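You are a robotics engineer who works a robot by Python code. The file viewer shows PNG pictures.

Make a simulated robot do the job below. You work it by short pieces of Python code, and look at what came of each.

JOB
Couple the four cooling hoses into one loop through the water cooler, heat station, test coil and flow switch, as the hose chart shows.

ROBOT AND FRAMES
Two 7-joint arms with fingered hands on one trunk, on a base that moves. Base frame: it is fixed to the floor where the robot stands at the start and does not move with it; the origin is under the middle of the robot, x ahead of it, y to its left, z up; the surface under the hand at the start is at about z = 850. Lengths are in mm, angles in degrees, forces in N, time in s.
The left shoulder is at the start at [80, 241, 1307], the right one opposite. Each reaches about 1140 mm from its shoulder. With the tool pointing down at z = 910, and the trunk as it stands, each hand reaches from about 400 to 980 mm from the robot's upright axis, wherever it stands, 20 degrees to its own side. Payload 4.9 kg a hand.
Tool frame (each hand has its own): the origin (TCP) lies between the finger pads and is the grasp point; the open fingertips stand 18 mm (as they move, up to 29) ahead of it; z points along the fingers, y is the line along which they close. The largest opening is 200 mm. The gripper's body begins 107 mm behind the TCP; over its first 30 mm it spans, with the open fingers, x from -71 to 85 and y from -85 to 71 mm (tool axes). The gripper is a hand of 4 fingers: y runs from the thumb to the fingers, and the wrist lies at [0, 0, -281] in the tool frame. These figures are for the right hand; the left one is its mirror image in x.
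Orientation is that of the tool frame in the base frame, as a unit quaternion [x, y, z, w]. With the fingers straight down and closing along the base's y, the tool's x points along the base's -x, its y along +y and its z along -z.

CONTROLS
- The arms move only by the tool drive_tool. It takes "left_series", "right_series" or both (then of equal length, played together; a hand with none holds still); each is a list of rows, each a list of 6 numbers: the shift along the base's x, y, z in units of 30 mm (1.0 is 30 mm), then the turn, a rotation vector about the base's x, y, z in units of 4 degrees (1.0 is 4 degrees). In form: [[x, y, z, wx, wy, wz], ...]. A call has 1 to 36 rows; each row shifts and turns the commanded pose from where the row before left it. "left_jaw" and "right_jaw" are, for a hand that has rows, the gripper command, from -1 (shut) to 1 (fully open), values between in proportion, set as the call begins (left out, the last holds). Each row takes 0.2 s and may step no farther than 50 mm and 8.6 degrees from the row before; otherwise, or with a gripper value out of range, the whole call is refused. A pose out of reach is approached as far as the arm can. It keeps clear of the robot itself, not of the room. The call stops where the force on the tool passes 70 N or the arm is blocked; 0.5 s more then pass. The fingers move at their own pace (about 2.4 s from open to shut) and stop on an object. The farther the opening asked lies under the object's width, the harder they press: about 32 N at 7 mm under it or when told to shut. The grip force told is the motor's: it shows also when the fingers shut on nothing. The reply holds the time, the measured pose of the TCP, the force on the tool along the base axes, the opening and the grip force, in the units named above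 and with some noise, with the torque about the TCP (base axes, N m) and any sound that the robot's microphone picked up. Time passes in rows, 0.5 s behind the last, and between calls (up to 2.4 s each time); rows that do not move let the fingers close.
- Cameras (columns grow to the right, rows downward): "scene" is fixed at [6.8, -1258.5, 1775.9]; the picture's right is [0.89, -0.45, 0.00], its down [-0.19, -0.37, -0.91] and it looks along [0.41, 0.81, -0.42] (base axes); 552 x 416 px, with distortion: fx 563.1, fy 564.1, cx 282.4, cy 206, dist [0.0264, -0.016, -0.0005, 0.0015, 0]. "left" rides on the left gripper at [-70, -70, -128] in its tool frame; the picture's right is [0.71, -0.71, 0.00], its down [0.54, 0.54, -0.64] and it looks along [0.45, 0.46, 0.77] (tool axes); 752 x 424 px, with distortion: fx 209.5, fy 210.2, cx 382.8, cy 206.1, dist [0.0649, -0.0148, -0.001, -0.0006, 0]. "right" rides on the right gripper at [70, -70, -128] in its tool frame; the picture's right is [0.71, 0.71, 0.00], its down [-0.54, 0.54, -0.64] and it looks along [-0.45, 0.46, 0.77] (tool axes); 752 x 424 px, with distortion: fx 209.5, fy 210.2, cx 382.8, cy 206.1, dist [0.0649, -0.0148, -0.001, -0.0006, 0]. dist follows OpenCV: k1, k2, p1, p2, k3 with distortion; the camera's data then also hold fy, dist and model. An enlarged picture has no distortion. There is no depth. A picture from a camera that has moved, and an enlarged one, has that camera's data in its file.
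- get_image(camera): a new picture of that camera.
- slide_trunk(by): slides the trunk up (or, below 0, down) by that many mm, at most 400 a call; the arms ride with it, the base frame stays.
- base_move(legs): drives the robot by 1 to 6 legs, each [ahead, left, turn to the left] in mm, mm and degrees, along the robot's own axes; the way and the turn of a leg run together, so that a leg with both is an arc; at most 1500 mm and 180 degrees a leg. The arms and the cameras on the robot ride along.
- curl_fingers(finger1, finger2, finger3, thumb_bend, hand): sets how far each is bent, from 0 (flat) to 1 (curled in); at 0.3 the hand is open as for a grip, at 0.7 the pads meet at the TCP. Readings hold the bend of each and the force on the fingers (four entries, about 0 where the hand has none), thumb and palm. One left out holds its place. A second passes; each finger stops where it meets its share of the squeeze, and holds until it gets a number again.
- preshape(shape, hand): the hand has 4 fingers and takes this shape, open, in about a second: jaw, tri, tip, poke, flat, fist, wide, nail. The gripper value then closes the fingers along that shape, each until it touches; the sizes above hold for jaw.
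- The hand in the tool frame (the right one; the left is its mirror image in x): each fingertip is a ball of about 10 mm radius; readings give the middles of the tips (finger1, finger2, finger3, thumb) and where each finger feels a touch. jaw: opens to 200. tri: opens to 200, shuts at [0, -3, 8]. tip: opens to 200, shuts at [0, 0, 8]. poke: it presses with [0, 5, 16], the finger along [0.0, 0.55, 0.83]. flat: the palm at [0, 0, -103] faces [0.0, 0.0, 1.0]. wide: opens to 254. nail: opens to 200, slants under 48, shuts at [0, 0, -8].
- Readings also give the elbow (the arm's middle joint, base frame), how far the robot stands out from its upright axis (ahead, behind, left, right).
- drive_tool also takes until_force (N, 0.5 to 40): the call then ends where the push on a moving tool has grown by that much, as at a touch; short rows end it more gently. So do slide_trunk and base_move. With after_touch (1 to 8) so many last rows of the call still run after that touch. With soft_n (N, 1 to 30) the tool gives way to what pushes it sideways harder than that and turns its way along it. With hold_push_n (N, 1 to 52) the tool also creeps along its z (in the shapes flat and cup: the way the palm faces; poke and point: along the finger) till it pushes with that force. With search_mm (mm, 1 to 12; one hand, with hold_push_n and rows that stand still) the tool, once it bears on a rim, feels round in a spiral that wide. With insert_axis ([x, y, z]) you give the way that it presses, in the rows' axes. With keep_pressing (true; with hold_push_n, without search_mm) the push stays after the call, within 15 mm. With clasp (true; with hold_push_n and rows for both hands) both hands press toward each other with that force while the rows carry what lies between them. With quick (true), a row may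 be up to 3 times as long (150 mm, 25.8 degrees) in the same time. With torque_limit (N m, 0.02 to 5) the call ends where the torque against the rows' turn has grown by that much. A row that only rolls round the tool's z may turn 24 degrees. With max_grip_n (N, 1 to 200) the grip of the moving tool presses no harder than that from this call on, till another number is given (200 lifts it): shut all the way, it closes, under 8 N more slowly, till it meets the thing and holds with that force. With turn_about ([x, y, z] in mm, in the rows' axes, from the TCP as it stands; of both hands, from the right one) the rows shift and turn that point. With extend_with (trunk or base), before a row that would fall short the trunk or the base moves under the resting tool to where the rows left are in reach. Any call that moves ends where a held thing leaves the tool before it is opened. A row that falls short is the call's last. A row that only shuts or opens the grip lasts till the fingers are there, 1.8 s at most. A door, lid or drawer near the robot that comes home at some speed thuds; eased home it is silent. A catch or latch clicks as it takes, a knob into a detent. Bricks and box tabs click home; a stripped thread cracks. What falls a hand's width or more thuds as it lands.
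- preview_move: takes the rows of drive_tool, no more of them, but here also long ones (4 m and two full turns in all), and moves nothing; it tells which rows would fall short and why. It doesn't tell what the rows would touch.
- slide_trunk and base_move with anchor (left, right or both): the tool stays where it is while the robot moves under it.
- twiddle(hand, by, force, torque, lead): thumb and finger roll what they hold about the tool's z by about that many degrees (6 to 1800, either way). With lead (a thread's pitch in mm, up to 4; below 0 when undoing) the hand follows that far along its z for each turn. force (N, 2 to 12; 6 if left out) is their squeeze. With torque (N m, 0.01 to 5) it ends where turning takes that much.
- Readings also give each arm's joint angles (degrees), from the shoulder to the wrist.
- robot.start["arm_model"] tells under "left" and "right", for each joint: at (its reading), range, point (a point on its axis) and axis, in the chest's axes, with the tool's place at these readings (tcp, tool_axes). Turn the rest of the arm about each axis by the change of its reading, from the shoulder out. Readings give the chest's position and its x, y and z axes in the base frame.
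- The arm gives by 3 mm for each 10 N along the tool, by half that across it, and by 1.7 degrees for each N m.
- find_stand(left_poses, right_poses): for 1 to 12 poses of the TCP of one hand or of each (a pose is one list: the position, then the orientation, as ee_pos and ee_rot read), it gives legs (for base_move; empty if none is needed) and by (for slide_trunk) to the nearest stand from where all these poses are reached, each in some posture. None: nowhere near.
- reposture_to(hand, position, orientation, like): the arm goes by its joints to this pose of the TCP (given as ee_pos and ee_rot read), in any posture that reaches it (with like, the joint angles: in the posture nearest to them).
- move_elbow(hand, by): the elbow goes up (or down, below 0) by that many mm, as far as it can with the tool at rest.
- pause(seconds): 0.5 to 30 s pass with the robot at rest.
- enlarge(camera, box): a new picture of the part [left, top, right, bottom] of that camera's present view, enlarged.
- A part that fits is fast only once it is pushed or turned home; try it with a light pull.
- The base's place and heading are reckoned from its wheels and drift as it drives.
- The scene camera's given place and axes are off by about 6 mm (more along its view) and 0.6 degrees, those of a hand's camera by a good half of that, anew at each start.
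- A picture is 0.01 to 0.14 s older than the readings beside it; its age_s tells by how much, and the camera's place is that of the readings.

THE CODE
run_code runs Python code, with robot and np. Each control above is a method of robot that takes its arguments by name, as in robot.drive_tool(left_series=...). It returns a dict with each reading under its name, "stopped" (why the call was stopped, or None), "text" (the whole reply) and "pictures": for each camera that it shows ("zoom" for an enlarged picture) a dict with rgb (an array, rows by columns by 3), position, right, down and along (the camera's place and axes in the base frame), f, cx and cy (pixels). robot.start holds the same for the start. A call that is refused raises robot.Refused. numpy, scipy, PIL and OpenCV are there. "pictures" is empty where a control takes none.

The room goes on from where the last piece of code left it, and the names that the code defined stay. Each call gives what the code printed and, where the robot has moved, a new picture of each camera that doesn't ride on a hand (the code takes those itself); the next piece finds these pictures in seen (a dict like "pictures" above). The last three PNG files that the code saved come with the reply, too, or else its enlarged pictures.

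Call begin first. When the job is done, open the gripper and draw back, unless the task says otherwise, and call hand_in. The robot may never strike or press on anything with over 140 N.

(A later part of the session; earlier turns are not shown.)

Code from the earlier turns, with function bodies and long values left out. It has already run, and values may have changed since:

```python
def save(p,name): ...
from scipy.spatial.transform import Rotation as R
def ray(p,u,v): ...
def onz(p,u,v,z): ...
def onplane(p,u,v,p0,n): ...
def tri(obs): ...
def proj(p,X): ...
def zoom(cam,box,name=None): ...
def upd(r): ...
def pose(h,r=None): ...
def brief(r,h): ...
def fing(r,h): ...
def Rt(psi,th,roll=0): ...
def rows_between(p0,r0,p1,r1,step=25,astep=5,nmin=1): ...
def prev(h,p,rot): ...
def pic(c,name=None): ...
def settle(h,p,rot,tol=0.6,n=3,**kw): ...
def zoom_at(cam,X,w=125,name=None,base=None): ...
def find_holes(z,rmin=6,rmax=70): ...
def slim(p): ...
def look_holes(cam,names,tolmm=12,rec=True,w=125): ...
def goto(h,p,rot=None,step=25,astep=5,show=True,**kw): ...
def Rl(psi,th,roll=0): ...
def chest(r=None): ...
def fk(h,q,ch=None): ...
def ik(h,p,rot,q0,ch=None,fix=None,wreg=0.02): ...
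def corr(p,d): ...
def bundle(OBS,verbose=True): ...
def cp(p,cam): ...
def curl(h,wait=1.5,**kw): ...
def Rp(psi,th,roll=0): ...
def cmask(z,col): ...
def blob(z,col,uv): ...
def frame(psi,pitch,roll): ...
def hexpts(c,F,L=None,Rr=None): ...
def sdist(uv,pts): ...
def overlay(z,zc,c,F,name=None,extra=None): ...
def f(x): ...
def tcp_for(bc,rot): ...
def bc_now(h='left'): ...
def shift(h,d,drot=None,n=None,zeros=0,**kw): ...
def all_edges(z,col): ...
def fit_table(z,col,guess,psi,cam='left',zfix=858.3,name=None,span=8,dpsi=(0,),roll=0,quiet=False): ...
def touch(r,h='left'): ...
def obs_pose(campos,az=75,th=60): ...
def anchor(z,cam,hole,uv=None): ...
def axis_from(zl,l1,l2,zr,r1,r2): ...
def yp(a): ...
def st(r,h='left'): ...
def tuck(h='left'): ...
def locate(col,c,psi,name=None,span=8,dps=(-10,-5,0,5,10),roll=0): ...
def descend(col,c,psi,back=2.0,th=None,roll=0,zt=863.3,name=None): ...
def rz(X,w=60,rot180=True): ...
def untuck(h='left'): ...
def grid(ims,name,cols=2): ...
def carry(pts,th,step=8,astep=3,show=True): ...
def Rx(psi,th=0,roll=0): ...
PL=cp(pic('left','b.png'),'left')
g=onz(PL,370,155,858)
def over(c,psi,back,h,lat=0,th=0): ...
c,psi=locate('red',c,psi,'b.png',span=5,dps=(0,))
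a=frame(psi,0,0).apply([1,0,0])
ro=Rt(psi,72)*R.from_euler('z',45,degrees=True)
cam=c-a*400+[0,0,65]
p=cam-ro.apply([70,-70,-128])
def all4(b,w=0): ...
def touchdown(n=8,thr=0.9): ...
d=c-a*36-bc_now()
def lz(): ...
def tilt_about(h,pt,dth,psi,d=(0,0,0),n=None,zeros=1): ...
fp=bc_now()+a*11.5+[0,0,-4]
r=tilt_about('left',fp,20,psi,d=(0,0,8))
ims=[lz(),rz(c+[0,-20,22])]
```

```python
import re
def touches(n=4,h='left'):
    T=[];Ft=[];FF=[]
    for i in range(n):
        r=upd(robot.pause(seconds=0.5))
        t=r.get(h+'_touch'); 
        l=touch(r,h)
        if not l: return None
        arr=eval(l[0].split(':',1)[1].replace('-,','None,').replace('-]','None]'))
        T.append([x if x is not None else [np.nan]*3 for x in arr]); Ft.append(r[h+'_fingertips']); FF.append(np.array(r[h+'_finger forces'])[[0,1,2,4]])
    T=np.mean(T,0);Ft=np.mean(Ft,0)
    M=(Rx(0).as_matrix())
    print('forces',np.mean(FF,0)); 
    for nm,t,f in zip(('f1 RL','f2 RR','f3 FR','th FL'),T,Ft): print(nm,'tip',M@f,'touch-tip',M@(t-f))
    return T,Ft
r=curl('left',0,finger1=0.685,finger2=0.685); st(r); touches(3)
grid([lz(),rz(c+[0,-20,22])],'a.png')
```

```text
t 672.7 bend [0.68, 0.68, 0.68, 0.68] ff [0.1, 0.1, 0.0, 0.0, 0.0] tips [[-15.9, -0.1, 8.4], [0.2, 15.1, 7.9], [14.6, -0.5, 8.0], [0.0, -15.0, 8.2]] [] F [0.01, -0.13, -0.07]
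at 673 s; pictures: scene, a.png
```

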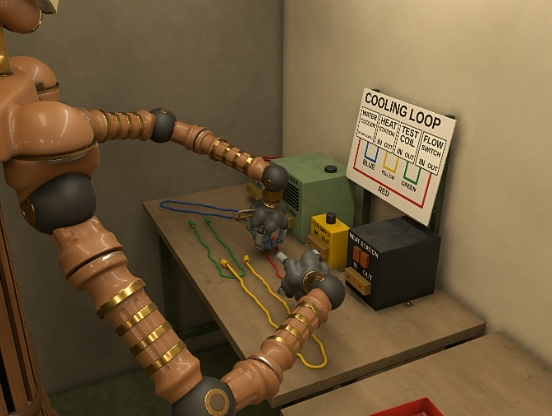

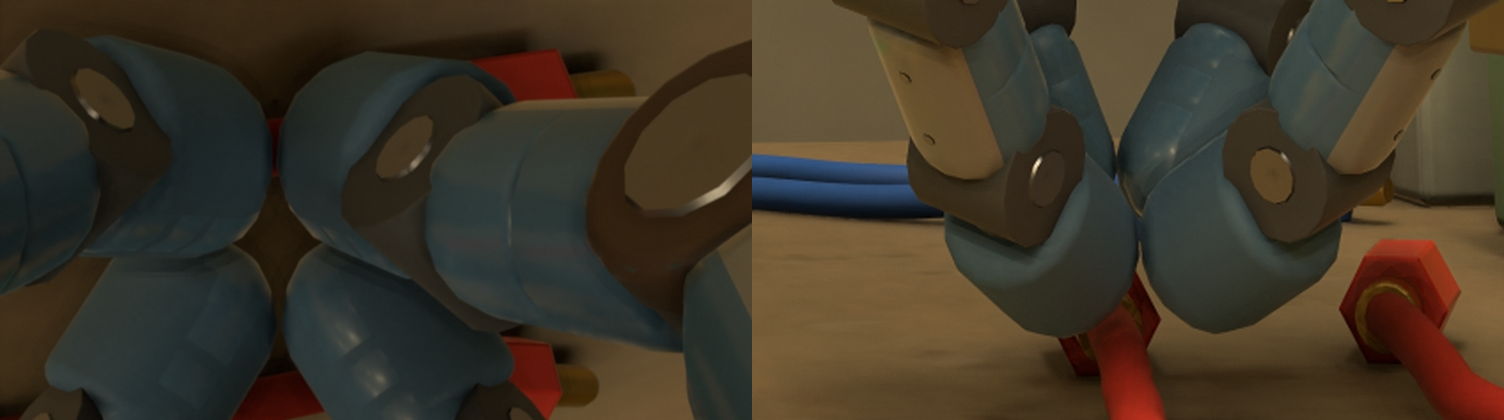

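```python
r=all4(0.6); r=goto('left',[700,300,970],Rl(85,0),show=False)
r=upd(robot.preshape(shape='nail',hand='left')); r=upd(robot.drive_tool(left_series=[[0]*6],left_jaw=-0.68)); r=upd(robot.pause(seconds=2)); st(r)
r=curl('left',4,finger1=1.0); st(r); r=curl('left',4,finger3=1.0); st(r)
def rzh(w=90): return rz(pose('left')[0]+[0,0,20],w=w)
ims=[rzh()]
r=curl('left',0.5,finger2=0.72); st(r)
r=curl('left',0.5,thumb_bend=0.62); st(r); ims.append(rzh())
grid(ims,'a.png')
```

```text
t 683.3 bend [0.0, 0.7, 0.0, 0.59] ff [0.0, 0.1, 0.1, 0.1, 0.1] tips [[-146.2, -0.6, -13.9], [0.0, 25.6, -7.6], [145.8, 0.1, -13.9], [0.0, -25.7, -6.8]] [] F [0.01, 0.02, 0.0] 
t 688.6 bend [1.0, 0.7, 0.0, 0.58] ff [0.0, 0.0, 0.0, 0.0, 0.0] tips [[26.0, 0.0, -58.0], [0.0, 25.6, -7.6], [145.8, 0.1, -13.9], [0.0, -24.9, -7.9]] [] F [0.01, -0.11, -0.1] 
t 693.8 bend [1.0, 0.7, 0.88, 0.6] ff [0.0, 0.0, 0.1, 0.0, 0.1] tips [[26.1, -0.3, -59.7], [0.0, 25.6, -7.6], [-17.5, -0.3, -31.3], [0.3, -26.1, -8.5]] [] F [0.04, -0.16, 0.06] 
t 695.6 bend [1.0, 0.76, 0.88, 0.59] ff [0.1, 0.0, 0.0, 0.0, 0.0] tips [[26.1, -0.3, -59.7], [0.2, -1.1, -2.2], [-17.5, -0.3, -31.3], [-0.7, -24.6, -7.9]] [] F [0.15, -0.41, 0.24] 
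t 697.1 bend [1.0, 0.72, 0.88, 0.63] ff [0.0, 0.1, 0.0, 0.1, 0.0] tips [[26.1, -0.3, -59.7], [0.2, 4.5, 5.6], [-17.5, -0.3, -31.3], [0.4, -18.7, -6.2]] [] F [-0.14, 0.33, 0.44]
at 697 s; pictures: scene, a.png
```

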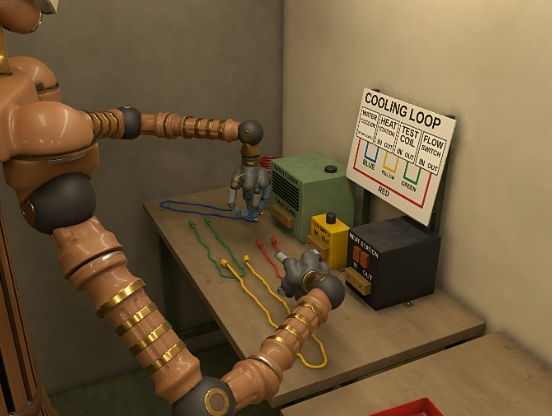

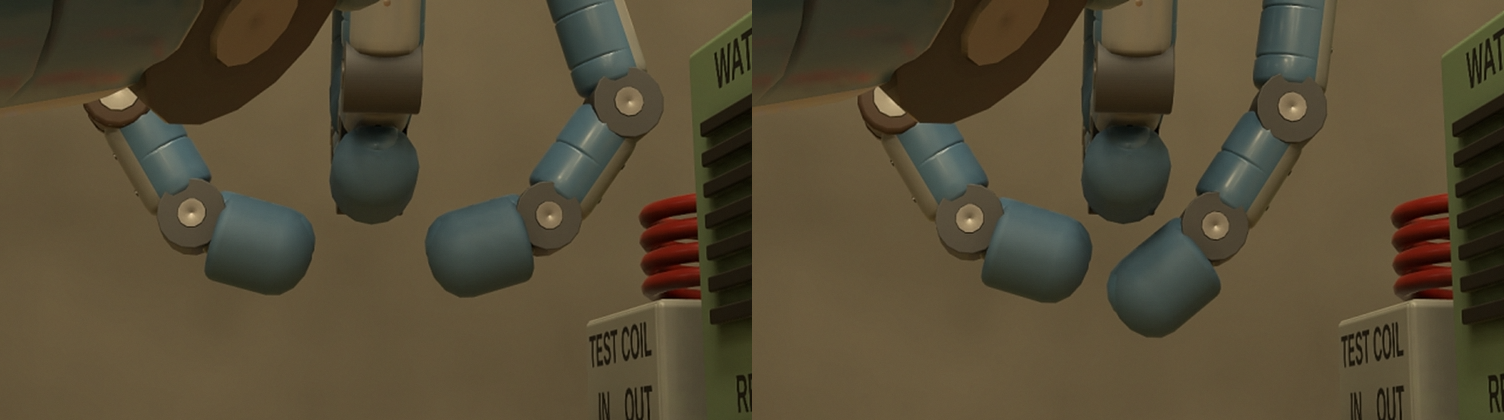

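```python
def nail_setup(h='left',jaw=-0.68,was_tucked=True):
    if was_tucked:
        curl(h,1,finger2=0.55,thumb_bend=0.55); curl(h,2,finger3=0.4); curl(h,2.5,finger1=0.4)
    upd(robot.preshape(shape='nail',hand=h)); upd(robot.drive_tool(**{h+'_series':[[0]*6],h+'_jaw':jaw})); upd(robot.pause(seconds=2))
    curl(h,4,finger1=1.0); r=curl(h,4,finger3=1.0); st(r,h); return r
nail_setup()
def pc_now(h='left',zt=-7.5):
    p,r_=pose(h); return p+r_.apply([0,0,zt])
def overN(c,psi,back,hh,lat=0,th=0,**kw):
    F=frame(psi,0,0); rot=Rl(psi,th)
    return goto('left',c+F.apply([-back,lat,hh])-rot.apply([0,0,-7.5]),rot,show=False,**kw)
r=overN(c,psi,-30,70,-10); r=upd(robot.pause(seconds=0.5))
PL=cp(pic('left','b.png'),'left')
c,psi=locate('red',c,psi,'a.png',span=14)
```

```text
t 722.9 bend [1.0, 0.7, 0.86, 0.6] ff [0.1, 0.1, 0.0, 0.0, 0.0] tips [[24.5, 0.1, -60.2], [0.8, 26.4, -8.5], [-18.7, -0.3, -24.3], [-0.2, -25.7, -8.6]] [] F [0.02, -0.02, 0.02] 
plug red [726.  285.1 857.9] psi 83.8 medres 0.26 n 229 cost 1.5
at 724 s; pictures: scene, b.png, a.png
```

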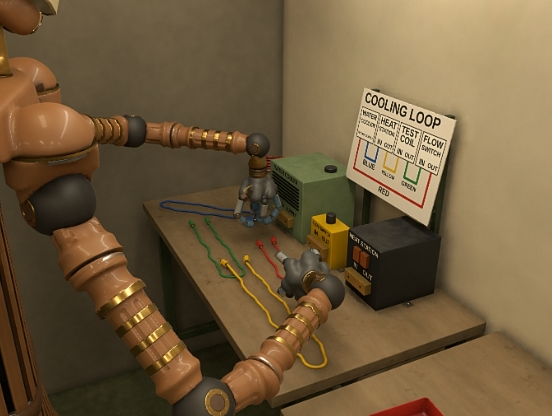

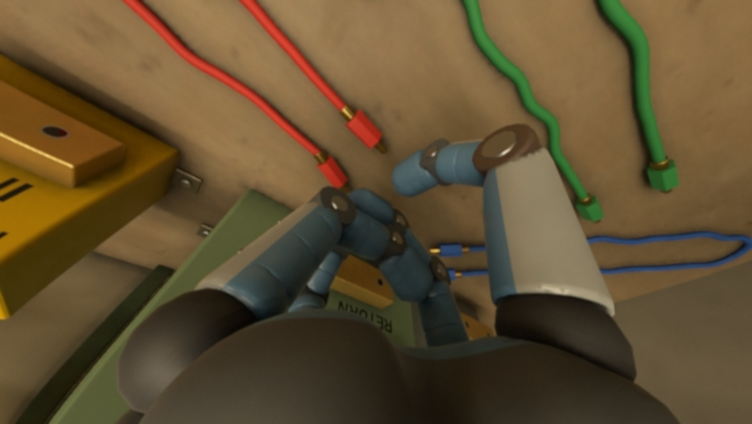

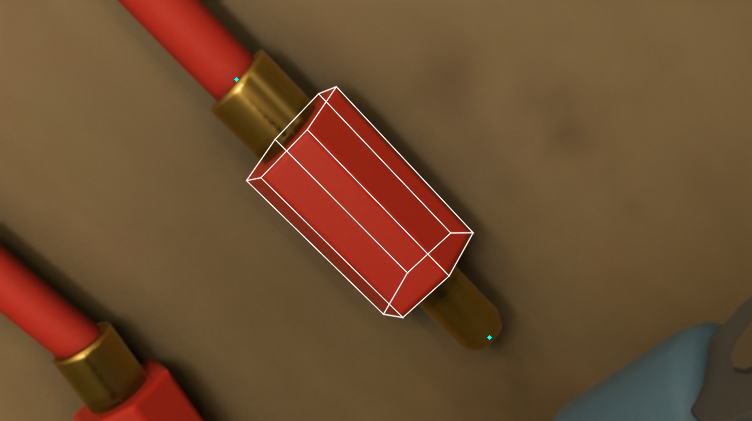

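```python
print('A',onz(PL,331,170,858))
a=frame(psi,0,0).apply([1,0,0])
r=overN(c,psi,23,25,0,th=0); r=upd(robot.pause(seconds=0.5))
d=c-a*23-pc_now(); r=shift('left',[d[0],d[1],d[2]+9],zeros=2); print(pc_now(),r['left_mean force'])
for i in range(9):
    r=shift('left',[0,0,-1.0],zeros=2); print(pc_now(),r['left_mean force'],r['left_finger forces'])
    if r['left_mean force'][2]>1.5: break
def lz(): return zoom('left',[325,160,450,230])['rgb']
ims=[lz(),rz(c+[0,-20,12])]
r=curl('left',0,finger2=0.78,thumb_bend=0.78); st(r); print(pc_now()); ims+=[lz(),rz(c+[0,-20,12])]
r=shift('left',[0,0,12],n=3,zeros=2); st(r); ims+=[lz(),rz(c+[0,-20,22])]
grid(ims,'a.png')
```

```text
A [779.9 284.6 858. ]
[723.3 262.1 867.5] [-0.06, 0.09, -0.22]
[724.4 261.7 867.4] [-0.07, -0.07, 0.01] [0.0, 0.1, 0.0, 0.1, 0.0, 0.0]
[724.3 261.5 865. ] [0.1, -0.17, 0.2] [0.1, 0.1, 0.0, 0.1, 0.1, 0.0]
[724.9 261.3 863.2] [-0.32, 0.1, 0.23] [0.1, 0.0, 0.0, 0.1, 0.0, 0.1]
[723.  261.  863.8] [0.06, -0.25, -0.1] [0.0, 0.0, 0.0, 0.0, 0.0, 0.0]
[724.1 261.9 863.4] [0.29, -0.32, 0.56] [0.0, 0.0, 0.1, 0.0, 0.0, 0.0]
[723.6 261.1 861.4] [0.16, -0.49, 1.66] [0.1, 0.0, 0.0, 0.0, 0.0, 0.1]
t 734.1 bend [1.0, 0.68, 0.88, 0.79] ff [0.0, 27.5, 0.0, 0.1, 17.9] tips [[26.2, 0.3, -61.7], [0.5, 21.0, 3.1], [-18.3, -0.3, -30.6], [0.1, 1.5, 2.3]] ['left_touch: [-, [0.5, 14.7, 9.2], -, [1.9, 5.5, 6.4]]'] F [-4.42, 0.35, 13.53] 
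[724.9 261.3 872.3]
t 736.0 bend [1.0, 0.66, 0.89, 0.85] ff [0.0, 0.0, 0.1, 0.0, 0.1] tips [[26.0, 0.8, -63.0], [0.0, 20.7, 7.1], [-17.0, 1.1, -32.8], [0.1, 9.5, -3.4]] [] F [-0.09, -0.77, 2.62] stopped in row 5 (left hand): the held thing left the tool; the commanded pose is now the measured one
at 736 s; pictures: scene, a.png
```

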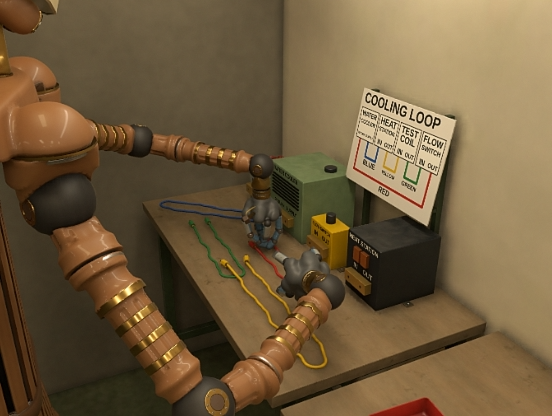

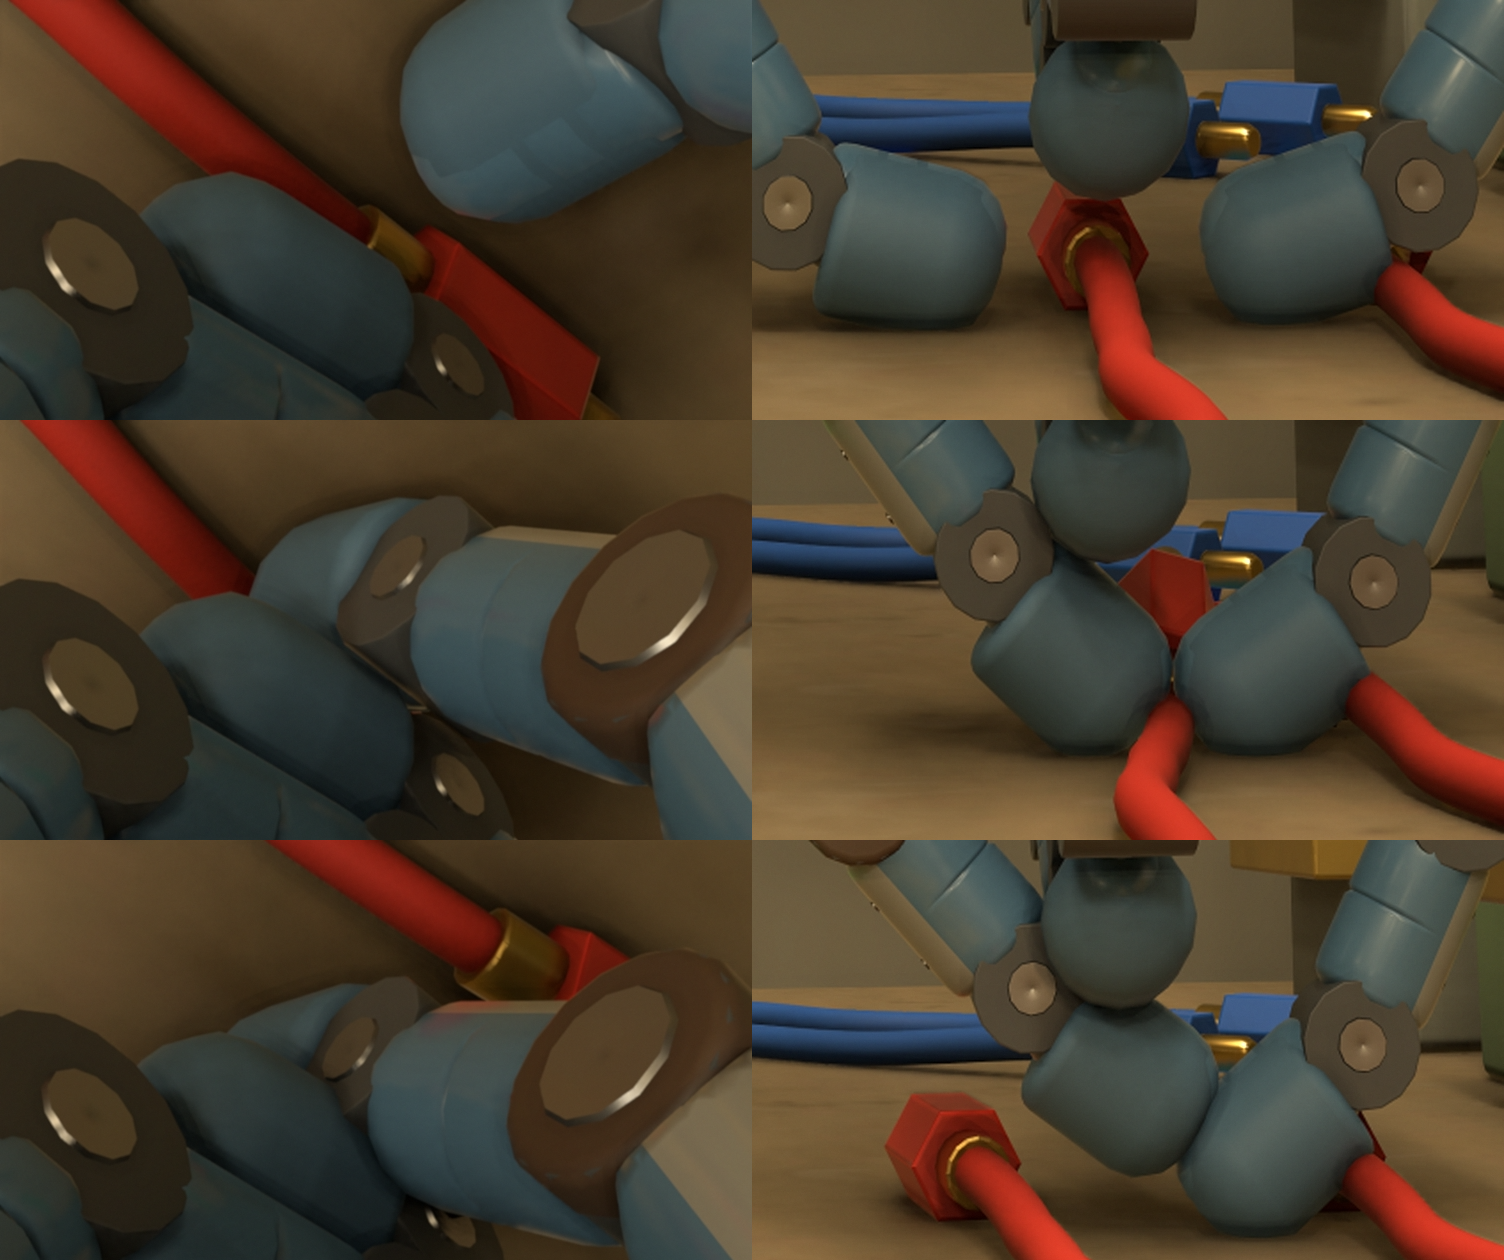

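```python
r=curl('left',0,finger2=0.6,thumb_bend=0.6); r=shift('left',[0,0,70])
curl('left',1,finger2=0.55,thumb_bend=0.55); curl('left',2,finger3=0.55); curl('left',3,finger1=0.55)
r=curl('left',1.5,finger1=0.58,thumb_bend=0.58,finger2=0.62,finger3=0.62); st(r)
def Rx(psi,th=0,roll=0):
    return R.from_euler('z',psi,degrees=True)*R.from_euler('y',-th,degrees=True)*R.from_euler('x',roll,degrees=True)*R.from_euler('z',45,degrees=True)*R.from_quat([1,0,0,0])
r=goto('left',tcp_for([730,320,925],Rx(85)),Rx(85)); r=upd(robot.pause(seconds=0.5))
PL=cp(pic('left','b.png'),'left')
```

```text
t 751.3 bend [0.57, 0.62, 0.62, 0.57] ff [0.0, 0.0, 0.0, 0.0, 0.0] tips [[-42.5, 0.1, 7.8], [-1.2, 29.7, 8.3], [30.0, -0.4, 8.5], [0.6, -41.2, 9.2]] [] F [-0.45, -0.12, 0.02] 
goto left pos [728.3 317.8 933. ] err [-1.7 -2.2  0. ] aerr [0.  0.  0.2] F [-0.9, 0.3, -0.5] stop None elbow [376.6, 547.6, 1212.9] J [51.3, 71.3, -87.8, 90.9, 71.2, -92.2, 79.0] []
at 754 s; pictures: scene, b.png
```

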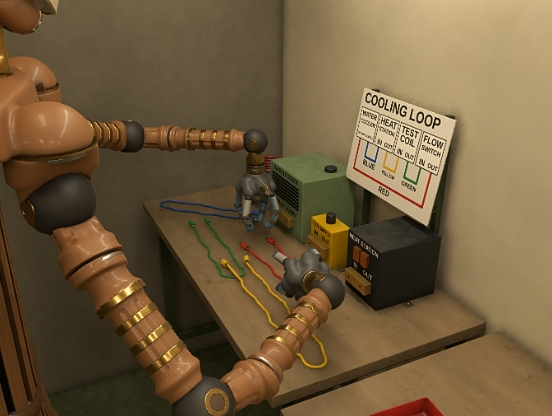

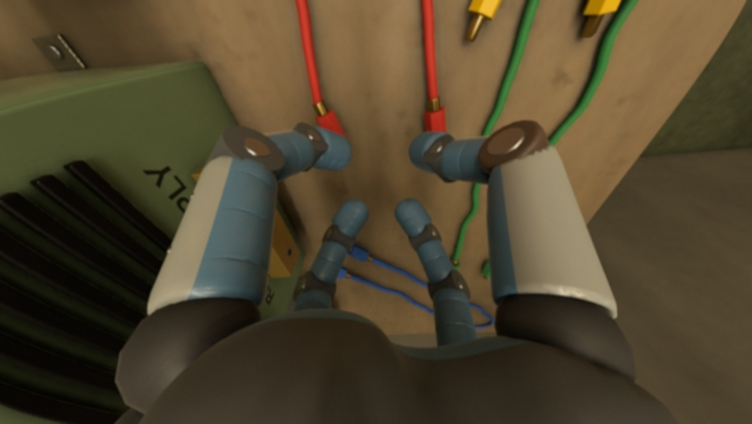

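```python
g=onz(PL,331,126,858); print(g,onz(PL,434,122,858))
r=over(g,75,-15,45,8); r=upd(robot.pause(seconds=0.5))
c,psi=locate('red',g,72,'a.png',span=12)
r=over(c,psi,10,24,0); r=upd(robot.pause(seconds=0.5))
c,psi=locate('red',c,psi,'b.png',span=5,dps=(0,))
```

```text
[771.6 287.7 858. ] [675.9 293.2 858. ]
plug red [767.7 290.8 855.8] psi 68.9 medres 1.22 n 72 cost 5.2
plug red [765.6 287.4 860.6] psi 72.0 medres 0.91 n 84 cost 5.2
at 757 s; pictures: scene, a.png, b.png
```

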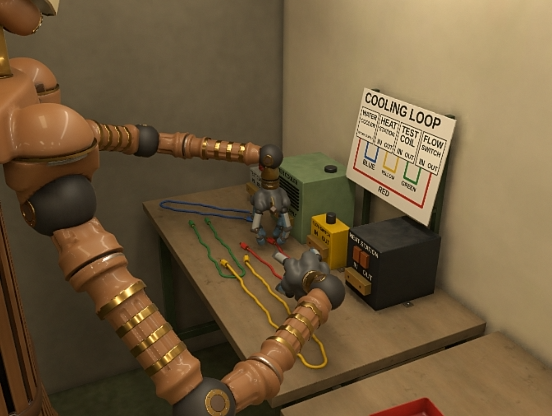

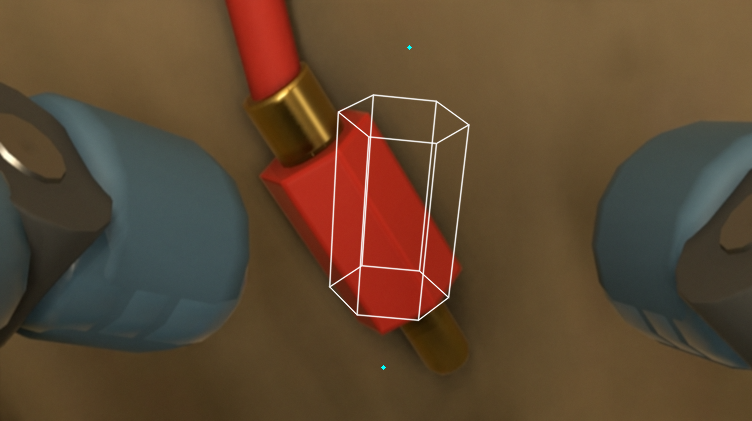

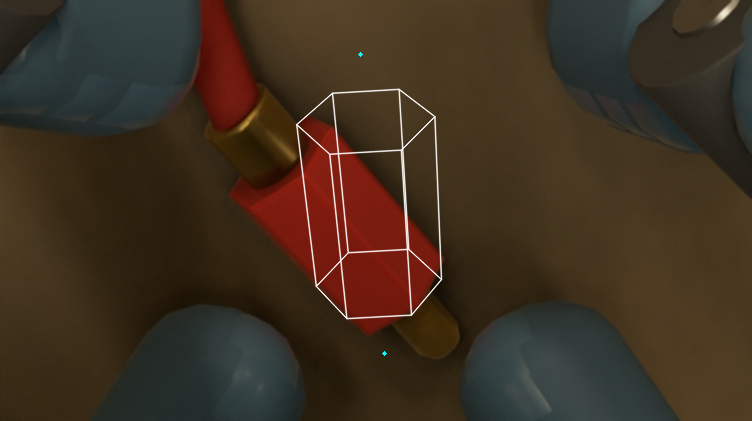

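```python
c,psi=locate('red',c,100,'a.png',span=8,dps=range(-15,16,5))
r=over(c,psi,10,24,0); r=upd(robot.pause(seconds=0.5))
c,psi=locate('red',c,psi,'b.png',span=5,dps=(0,)); print(r['left_joint angles'])
```

```text
plug red [771.9 290.2 859. ] psi 104.0 medres 0.27 n 218 cost 1.3
plug red [772.2 290.8 858.4] psi 104.1 medres 0.34 n 248 cost 1.2
[42.9, 68.5, -86.5, 80.1, 67.9, -89.1, 95.7]
at 760 s; pictures: scene, a.png, b.png
```

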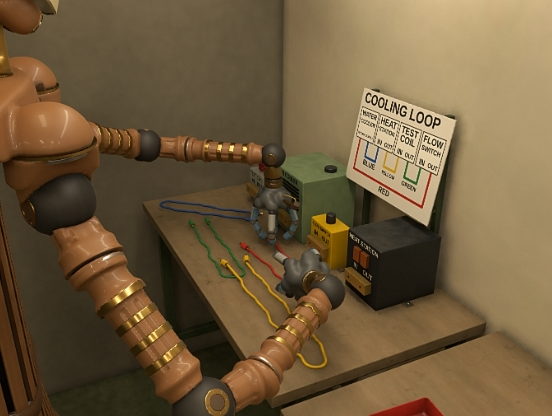

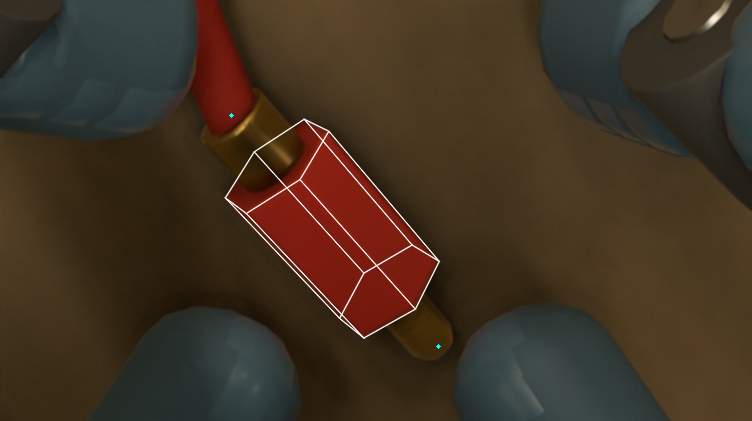

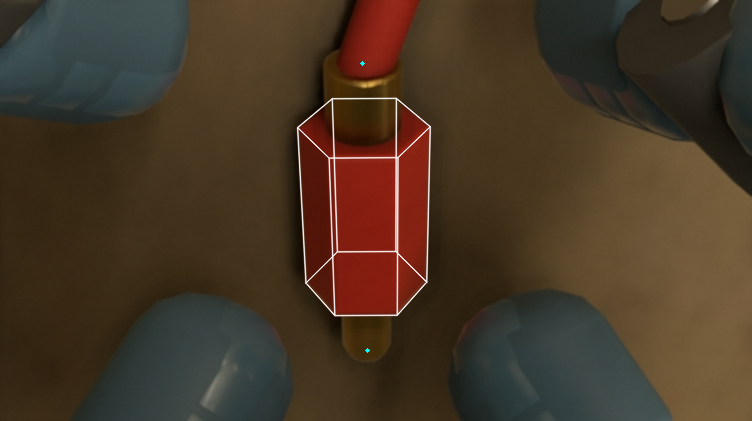

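```python
def touches(n=3,h='left',idx=(1,2)):
    T=[];Ft=[];FF=[]
    for i in range(n):
        r=upd(robot.pause(seconds=0.5)); l=touch(r,h)
        if not l: print('no touch'); return None
        arr=eval(l[0].split(':',1)[1].replace('-,','None,').replace('-]','None]'))
        T.append([x if x is not None else [np.nan]*3 for x in arr]); Ft.append(r[h+'_fingertips']); FF.append(np.array(r[h+'_finger forces'])[[0,1,2,4]])
    T=np.mean(T,0);Ft=np.mean(Ft,0); M=Rx(0).as_matrix()
    print('forces',np.mean(FF,0),'F',r[h+'_mean force'],' | '.join('%d tip %s d %s'%(i,M@Ft[i],M@(T[i]-Ft[i])) for i in idx))
    return T,Ft
a=frame(psi,0,0).apply([1,0,0])
r=over(c,psi,35,22,0); r=curl('left',0.5,finger2=0.638,finger3=0.638)
d=c-a*35-bc_now(); r=shift('left',[d[0],d[1],d[2]+7],zeros=2); r=touchdown()
r=shift('left',[0,0,0.8],zeros=2); print(bc_now(),r['left_mean force'])
def lz(): return zoom('left',[322,185,447,255])['rgb']
ims=[lz()]
r=curl('left',0,finger2=0.66,finger3=0.66); st(r)
r=curl('left',0,finger2=0.675,finger3=0.675); touches()
r=shift('left',[0,0,-2.5],n=2,zeros=2); print(bc_now(),r['left_mean force']); touches()
r=curl('left',0,finger2=0.69,finger3=0.69); touches(); print(bc_now()); ims.append(lz())
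r=shift('left',[0,0,14],n=4,zeros=2); touches(); ims.append(lz()); ims.append(rz(c+[0,-20,16]))
grid(ims,'a.png')
```

```text
down [780.1 256.4 860.5] [0.71, -0.49, 1.55] 3
Traceback (most recent call last):
  File "code78", line 15, in <module>
    r=shift('left',[0,0,0.8],zeros=2); print(bc_now(),r['left_mean force'])
                                                      ~^^^^^^^^^^^^^^^^^^^
KeyError: 'left_mean force'
at 769 s; pictures: scene
```

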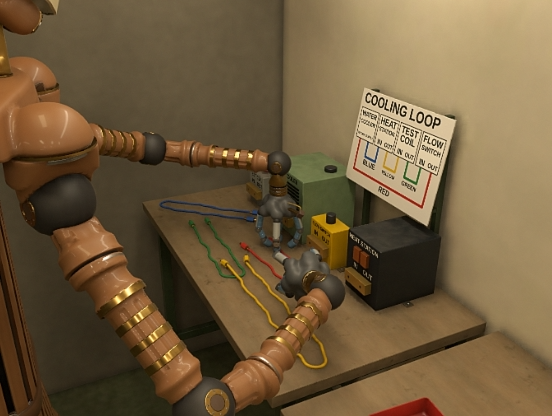

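```python
print(r['stopped']); print(r['text'])
```

```text
stopped in row 2 (left hand): the held thing left the tool; the commanded pose is now the measured one
t: 768.7
left_ee_pos: [779.4, 257.7, 871.0]
left_ee_rot: [0.266, 0.964, 0.001, -0.001]
left_ft_force: [-0.6, 0.7, 0.5]
left_ft_torque: [-0.03, -0.03, 0.01]
left_gripper_width: 44.5
left_finger_force: 0.6
left_shape: fingers
left_bend: [0.57, 0.63, 0.63, 0.57]
left_finger forces: [1.4, 0.0, 0.1, 0.0, 0.0, 0.0]
left_fingertips: [[-42.0, -0.2, 8.9], [-0.3, 26.8, 8.3], [26.8, 0.9, 7.7], [0.6, -41.2, 9.2]]
left_touch: [[-40.5, -1.0, 19.7], -, -, -]
left_joint angles: [39.9, 67.8, -87.2, 77.3, 67.5, -87.6, 96.4]
left_elbow: [426.4, 474.4, 1186.5]
right_ee_pos: [657.7, -70.0, 974.9]
right_ee_rot: [-0.238, 0.775, 0.518, 0.273]
right_ft_force: [-0.1, -0.6, -0.6]
right_ft_torque: [-0.01, 0.0, 0.01]
right_gripper_width: 0.0
right_finger_force: 0.2
right_shape: fist
right_bend: [0.95, 0.86, 0.9, 1.0]
right_finger forces: [0.0, 0.0, 0.0, 0.0, 0.0, 0.1]
right_fingertips: [[5.0, 5.7, -56.4], [1.2, 11.4, -40.5], [-8.2, -3.0, -46.9], [-0.4, 4.4, -73.1]]
right_joint angles: [68.5, 46.1, -91.9, 102.3, 107.4, -53.3, -111.0]
right_elbow: [237.7, -526.7, 1044.4]
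left joints allow a turn about the tool's z of: [270.0, -80.0]
trunk travel left (down, up): [-372.0, 468.0]
robot x, y, heading: [2.6, -0.8, -0.2]
stands out: [864.0, 300.0, 564.0, 618.0]
chest position: [5.9, -0.3, 1353.5]
chest axes: [[1.0, 0.0, -0.0046], [0.0, 1.0, 0.0002], [0.0046, -0.0002, 1.0]]
stopped in row 2 (left hand): the held thing left the tool; the commanded pose is now the measured one
at 769 s; pictures: none, as the robot has not moved
```

```python
def mf(r,h='left'): return np.array(r.get(h+'_mean force',r[h+'_ft_force']))
def touchdown(n=9,thr=0.9):
    for i in range(n):
        r=shift('left',[0,0,-1.0],zeros=2)
        if mf(r)[2]>thr: break
    print('down',bc_now(),mf(r),i); return r
def lz(): return zoom('left',[322,185,447,255])['rgb']
ims=[lz()]
r=curl('left',0,finger2=0.66,finger3=0.66); st(r)
r=curl('left',0,finger2=0.675,finger3=0.675); touches(); print(bc_now())
r=shift('left',[0,0,-2.5],n=2,zeros=2); print(bc_now(),mf(r)); touches()
r=curl('left',0,finger2=0.69,finger3=0.69); touches(); print(bc_now()); ims.append(lz())
r=shift('left',[0,0,14],n=4,zeros=2); print(r['stopped']); touches(); ims.append(lz()); ims.append(rz(c+[0,-20,16]))
grid(ims,'a.png')
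```

```text
t 770.0 bend [0.57, 0.65, 0.64, 0.57] ff [0.0, 0.7, 0.3, 0.0, 0.0] tips [[-41.4, -0.1, 8.1], [3.6, 21.9, 7.5], [23.9, 3.1, 7.7], [0.6, -41.2, 9.2]] ['left_touch: [-, [10.6, 19.2, 10.7], [16.9, 8.6, 11.1], -]'] F [-0.32, 0.11, 0.47] 
forces [0.  3.7 2.3 0. ] F [-0.73, 0.54, 2.07] 1 tip [  9.3 -13.   -9.1] d [ 3.3  5.7 -5.1] | 2 tip [ 8.8 10.5 -7.2] d [ 4.8 -7.1 -3.4]
[780.  257.7 862.6]
[779.6 258.3 862.3] [-0.3  0.3  5.6]
forces [1.5 1.4 2.3 0.4] F [0.14, 0.36, 4.81] 1 tip [ 13.1 -12.7  -7.8] d [ 1.3  3.2 -6.3] | 2 tip [12.8 12.8 -7.8] d [ -0.8  -1.8 -11.6]
forces [0.  6.6 1.3 0. ] F [-2.39, 0.84, 7.34] 1 tip [ 9.9 -9.9 -9.1] d [ 1.1  2.  -8.4] | 2 tip [ 8.1 11.6 -9.3] d [nan nan nan]
[780.2 256.9 862.4]
stopped in row 2 (left hand): the held thing left the tool; the commanded pose is now the measured one
forces [0.1 0.8 0.1 0. ] F [0.15, -0.29, 1.3] 1 tip [ 8.5 -8.6 -8. ] d [ 5.4  6.7 -2.7] | 2 tip [ 7.  14.1 -8.9] d [nan nan nan]
at 782 s; pictures: scene, a.png
```

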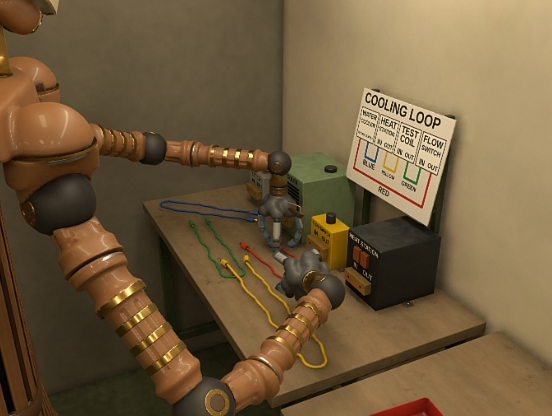

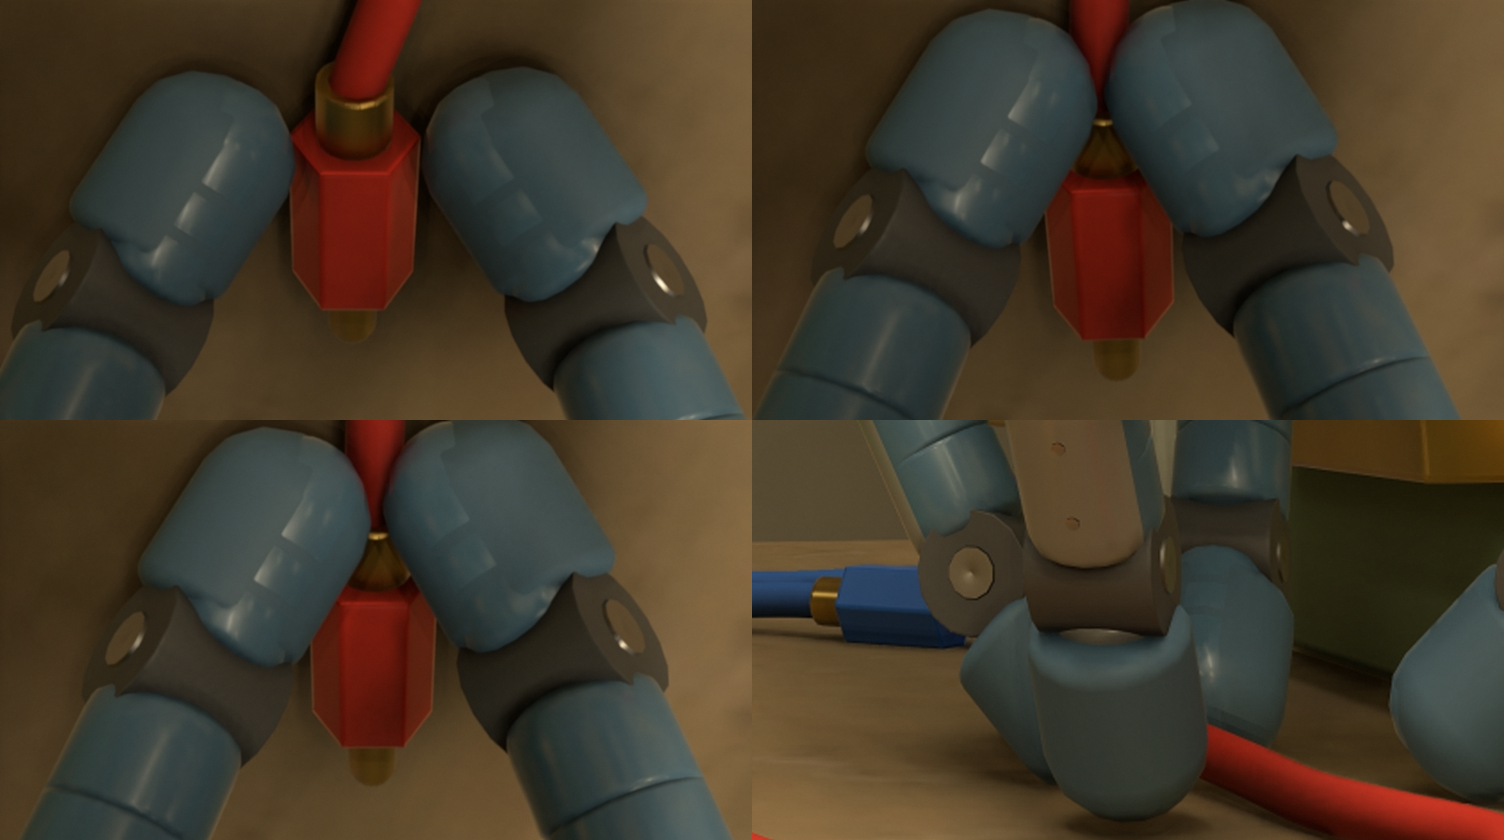

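```python
r=curl('left',0.5,finger2=0.62,finger3=0.62); r=shift('left',[0,0,60]); cA,psiA=c.copy(),psi
r=goto('left',[680,330,950],Rl(90,0),show=False)
r=upd(robot.preshape(shape='nail',hand='left')); r=upd(robot.drive_tool(left_series=[[0]*6],left_jaw=-0.76)); r=upd(robot.pause(seconds=2)); st(r)
r=goto('left',[680,310,915],Rl(90,0),show=False); r=upd(robot.pause(seconds=0.5))
c,psi=locate('red',[676,293,858],90,'a.png',span=12,dps=range(-20,21,5)); a=frame(psi,0,0).apply([1,0,0])
ro=Rt(105,72)*R.from_euler('z',45,degrees=True); p=np.array([770,-60,925.])-ro.apply([70,-70,-128]); print(p,prev('right',p,ro))
```

```text
t 793.2 bend [0.0, 0.71, 0.0, 0.6] ff [0.1, 0.0, 0.1, 0.0, 0.0] tips [[-146.2, 0.5, -13.2], [0.1, 21.1, -8.1], [146.1, -0.5, -12.7], [0.0, -22.1, -8.1]] [] F [-0.05, 0.05, 0.03] 
plug red [674.5 296.8 858.7] psi 98.6 medres 0.29 n 235 cost 1.0
[730.6  87.1 979.6] every row is in reach
right fingertips at the last pose, as now bent (base frame): [[737.0, 31.0, 997.0], [731.0, 48.0, 1000.0], [749.0, 45.0, 996.0], [747.0, 18.0, 1004.0]]
at 795 s; pictures: scene, a.png
```

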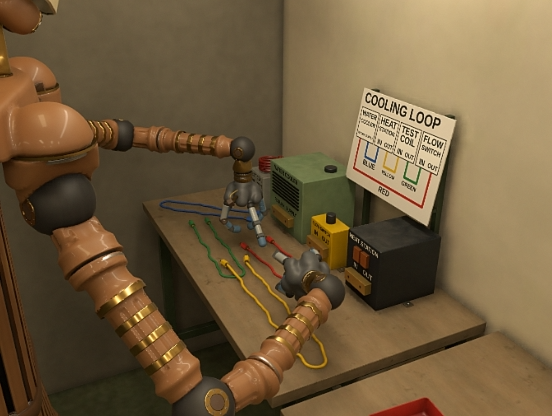

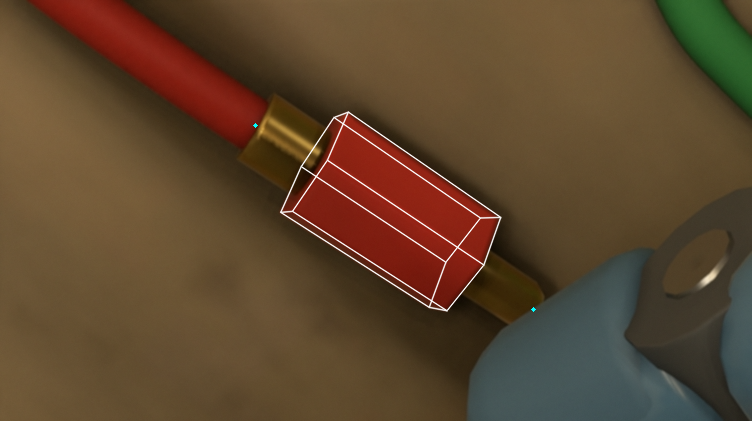

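```python
def lz(): return zoom('left',[325,160,450,230])['rgb']
r=overN(c,psi,25,25,0); r=upd(robot.pause(seconds=0.5))
d=c-a*25-pc_now(); r=shift('left',[d[0],d[1],d[2]+7],zeros=2); print(pc_now(),mf(r))
r=upd(robot.drive_tool(left_series=[[0]*6]*12,hold_push_n=3)); print(pc_now(),mf(r)); ims=[lz(),rz(c+[0,-25,12])]
r=upd(robot.drive_tool(left_series=[[0]*6]*8,hold_push_n=3,left_jaw=-1,max_grip_n=5)); st(r); print(pc_now()); ims+=[lz(),rz(c+[0,-25,12])]
r=shift('left',[0,0,16],n=2,zeros=3); st(r); ims+=[lz(),rz(c+[0,-25,25])]
grid(ims,'a.png')
```

```text
[680.1 272.6 864.7] [ 0.3 -0.2 -0.1]
[679.6 272.  858.8] [-0.2  0.7  1.6]
t 803.1 bend [0.0, 0.73, 0.15, 0.64] ff [0.0, 3.5, 3.0, 0.1, 3.5] tips [[-144.0, 0.0, -11.4], [0.8, 14.6, -7.3], [131.7, 0.2, -2.6], [-0.1, -12.2, -7.7]] ['left_touch: [-, [0.9, 6.1, -6.0], [131.6, 0.1, 5.2], [1.5, -5.0, -6.8]]'] F [0.01, 0.13, 4.69] 
[678.5 273.3 861.6]
t 804.6 bend [0.16, 0.73, 0.14, 0.64] ff [0.0, 2.5, 0.0, 0.0, 2.5] tips [[-131.5, 0.1, -1.4], [1.1, 14.2, -6.5], [132.4, 0.4, -1.9], [-0.3, -12.6, -7.2]] ['left_touch: [-, [1.2, 6.2, -5.7], -, [0.3, -5.2, -6.0]]'] F [-0.01, -0.02, -0.51]
at 805 s; pictures: scene, a.png
```

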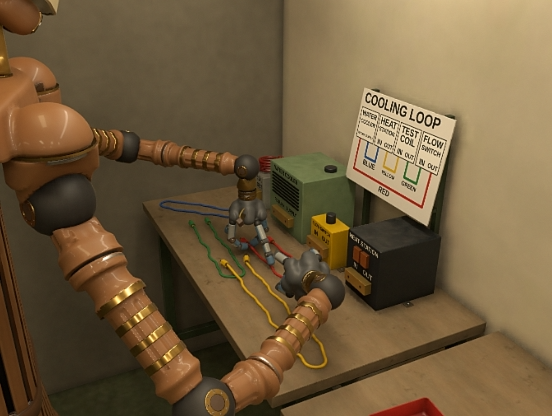

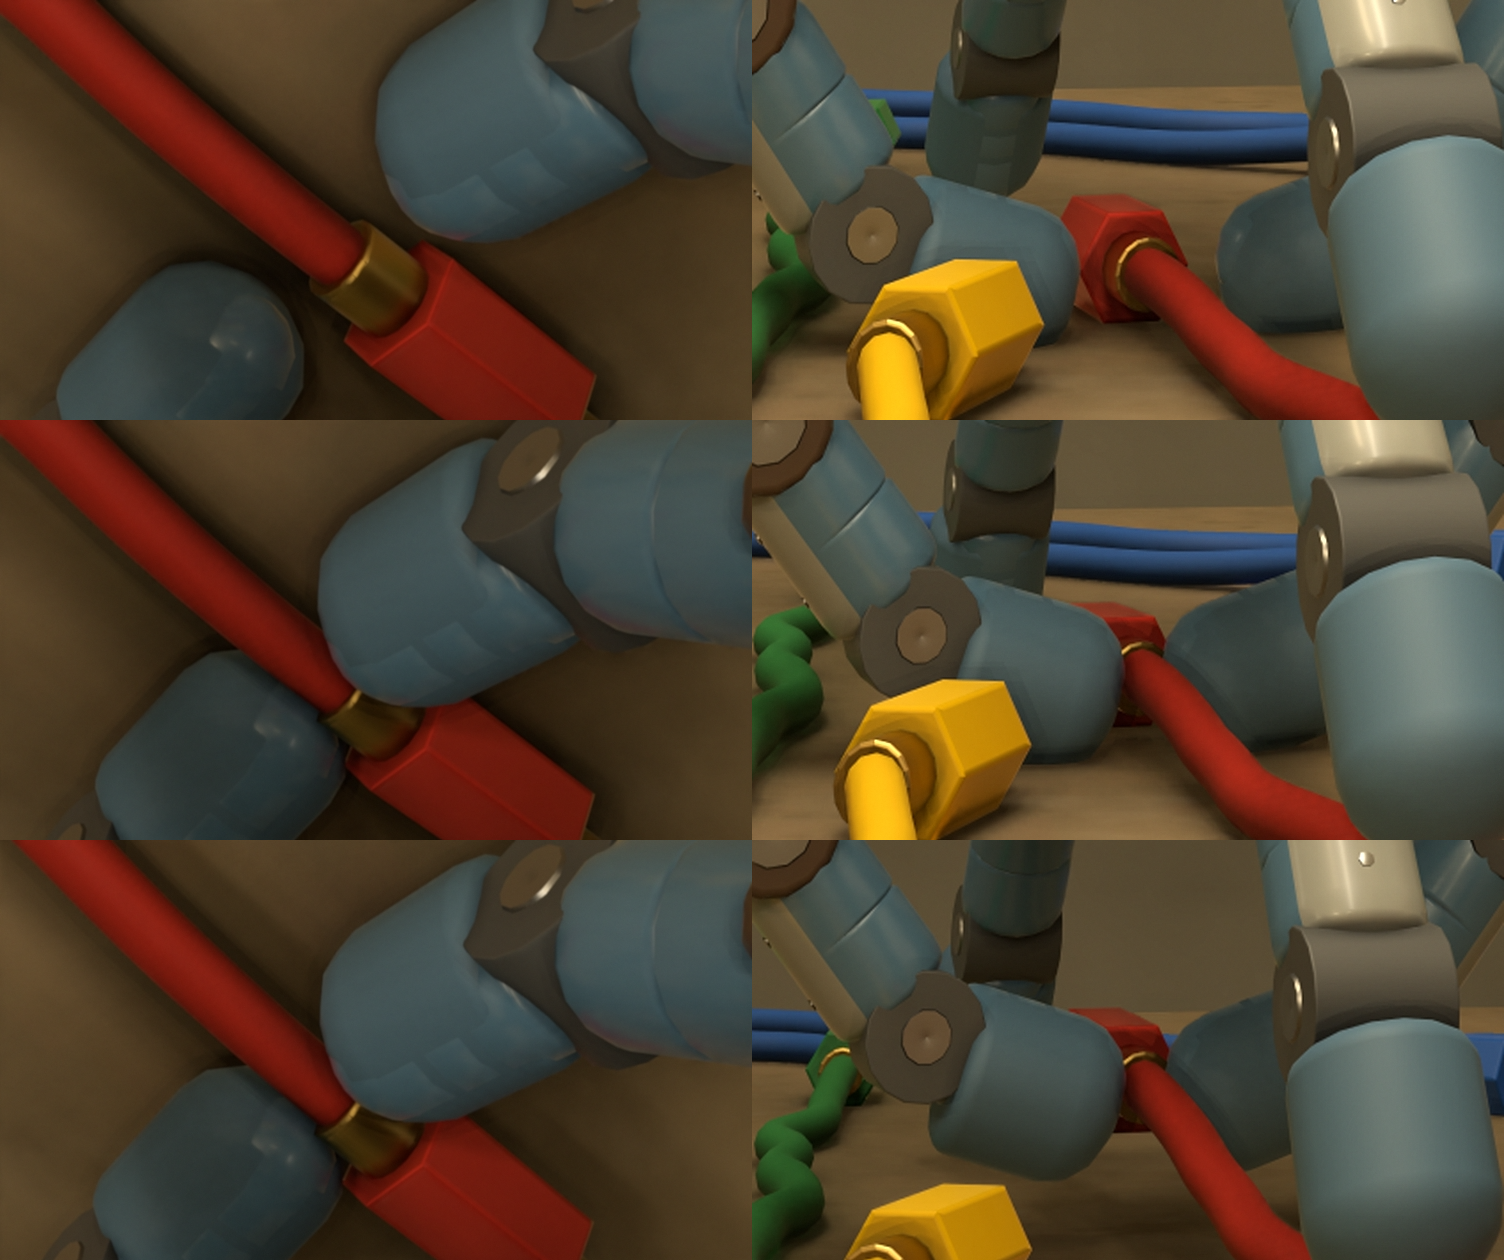

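```python
r=upd(robot.drive_tool(left_series=[[0]*6]*6,left_jaw=-1,max_grip_n=15)); st(r); ims=[rz(c+[0,-25,25])]
r=upd(robot.pause(seconds=3)); st(r)
r=upd(robot.drive_tool(left_series=[[0]*6]*6,left_jaw=-1,max_grip_n=30)); st(r); ims+=[rz(c+[0,-25,25])]
r=upd(robot.pause(seconds=3)); st(r); print(r['left_finger_force'])
grid(ims,'a.png')
```

```text
t 806.3 bend [0.22, 0.73, 0.23, 0.64] ff [0.0, 4.9, 0.0, 0.0, 4.9] tips [[-120.5, 0.6, 2.4], [1.0, 14.0, -8.8], [119.7, -0.2, 6.8], [0.3, -12.2, -7.9]] ['left_touch: [-, [0.4, 5.4, -7.1], -, [1.3, -5.0, -7.1]]'] F [0.09, -0.7, 0.47] 
t 809.3 bend [0.22, 0.73, 0.23, 0.64] ff [0.1, 4.9, 0.1, 0.0, 4.9] tips [[-120.5, 0.6, 2.4], [1.0, 14.0, -8.8], [119.7, -0.2, 6.8], [0.3, -12.2, -7.9]] ['left_touch: [-, [0.5, 5.5, -6.6], -, [1.1, -4.9, -7.4]]'] F [-0.11, -0.9, 1.48] 
t 811.0 bend [0.23, 0.74, 0.27, 0.64] ff [0.0, 16.8, 0.1, 0.0, 16.5] tips [[-120.6, -0.2, 3.8], [0.9, 12.8, -7.5], [115.0, -0.6, 5.7], [1.0, -11.2, -8.3]] ['left_touch: [-, [0.9, 6.4, -7.1], -, [1.3, -4.1, -6.7]]'] F [0.06, -1.0, 1.64] 
t 814.0 bend [0.23, 0.74, 0.26, 0.64] ff [0.1, 20.9, 0.1, 0.0, 20.1] tips [[-119.7, 0.2, 4.7], [0.9, 12.8, -7.5], [115.0, -0.6, 5.7], [0.3, -10.0, -8.5]] ['left_touch: [-, [1.8, 6.7, -7.0], -, [1.6, -4.2, -7.9]]'] F [0.25, -1.05, 1.68] 
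30.1
at 814 s; pictures: scene, a.png
```

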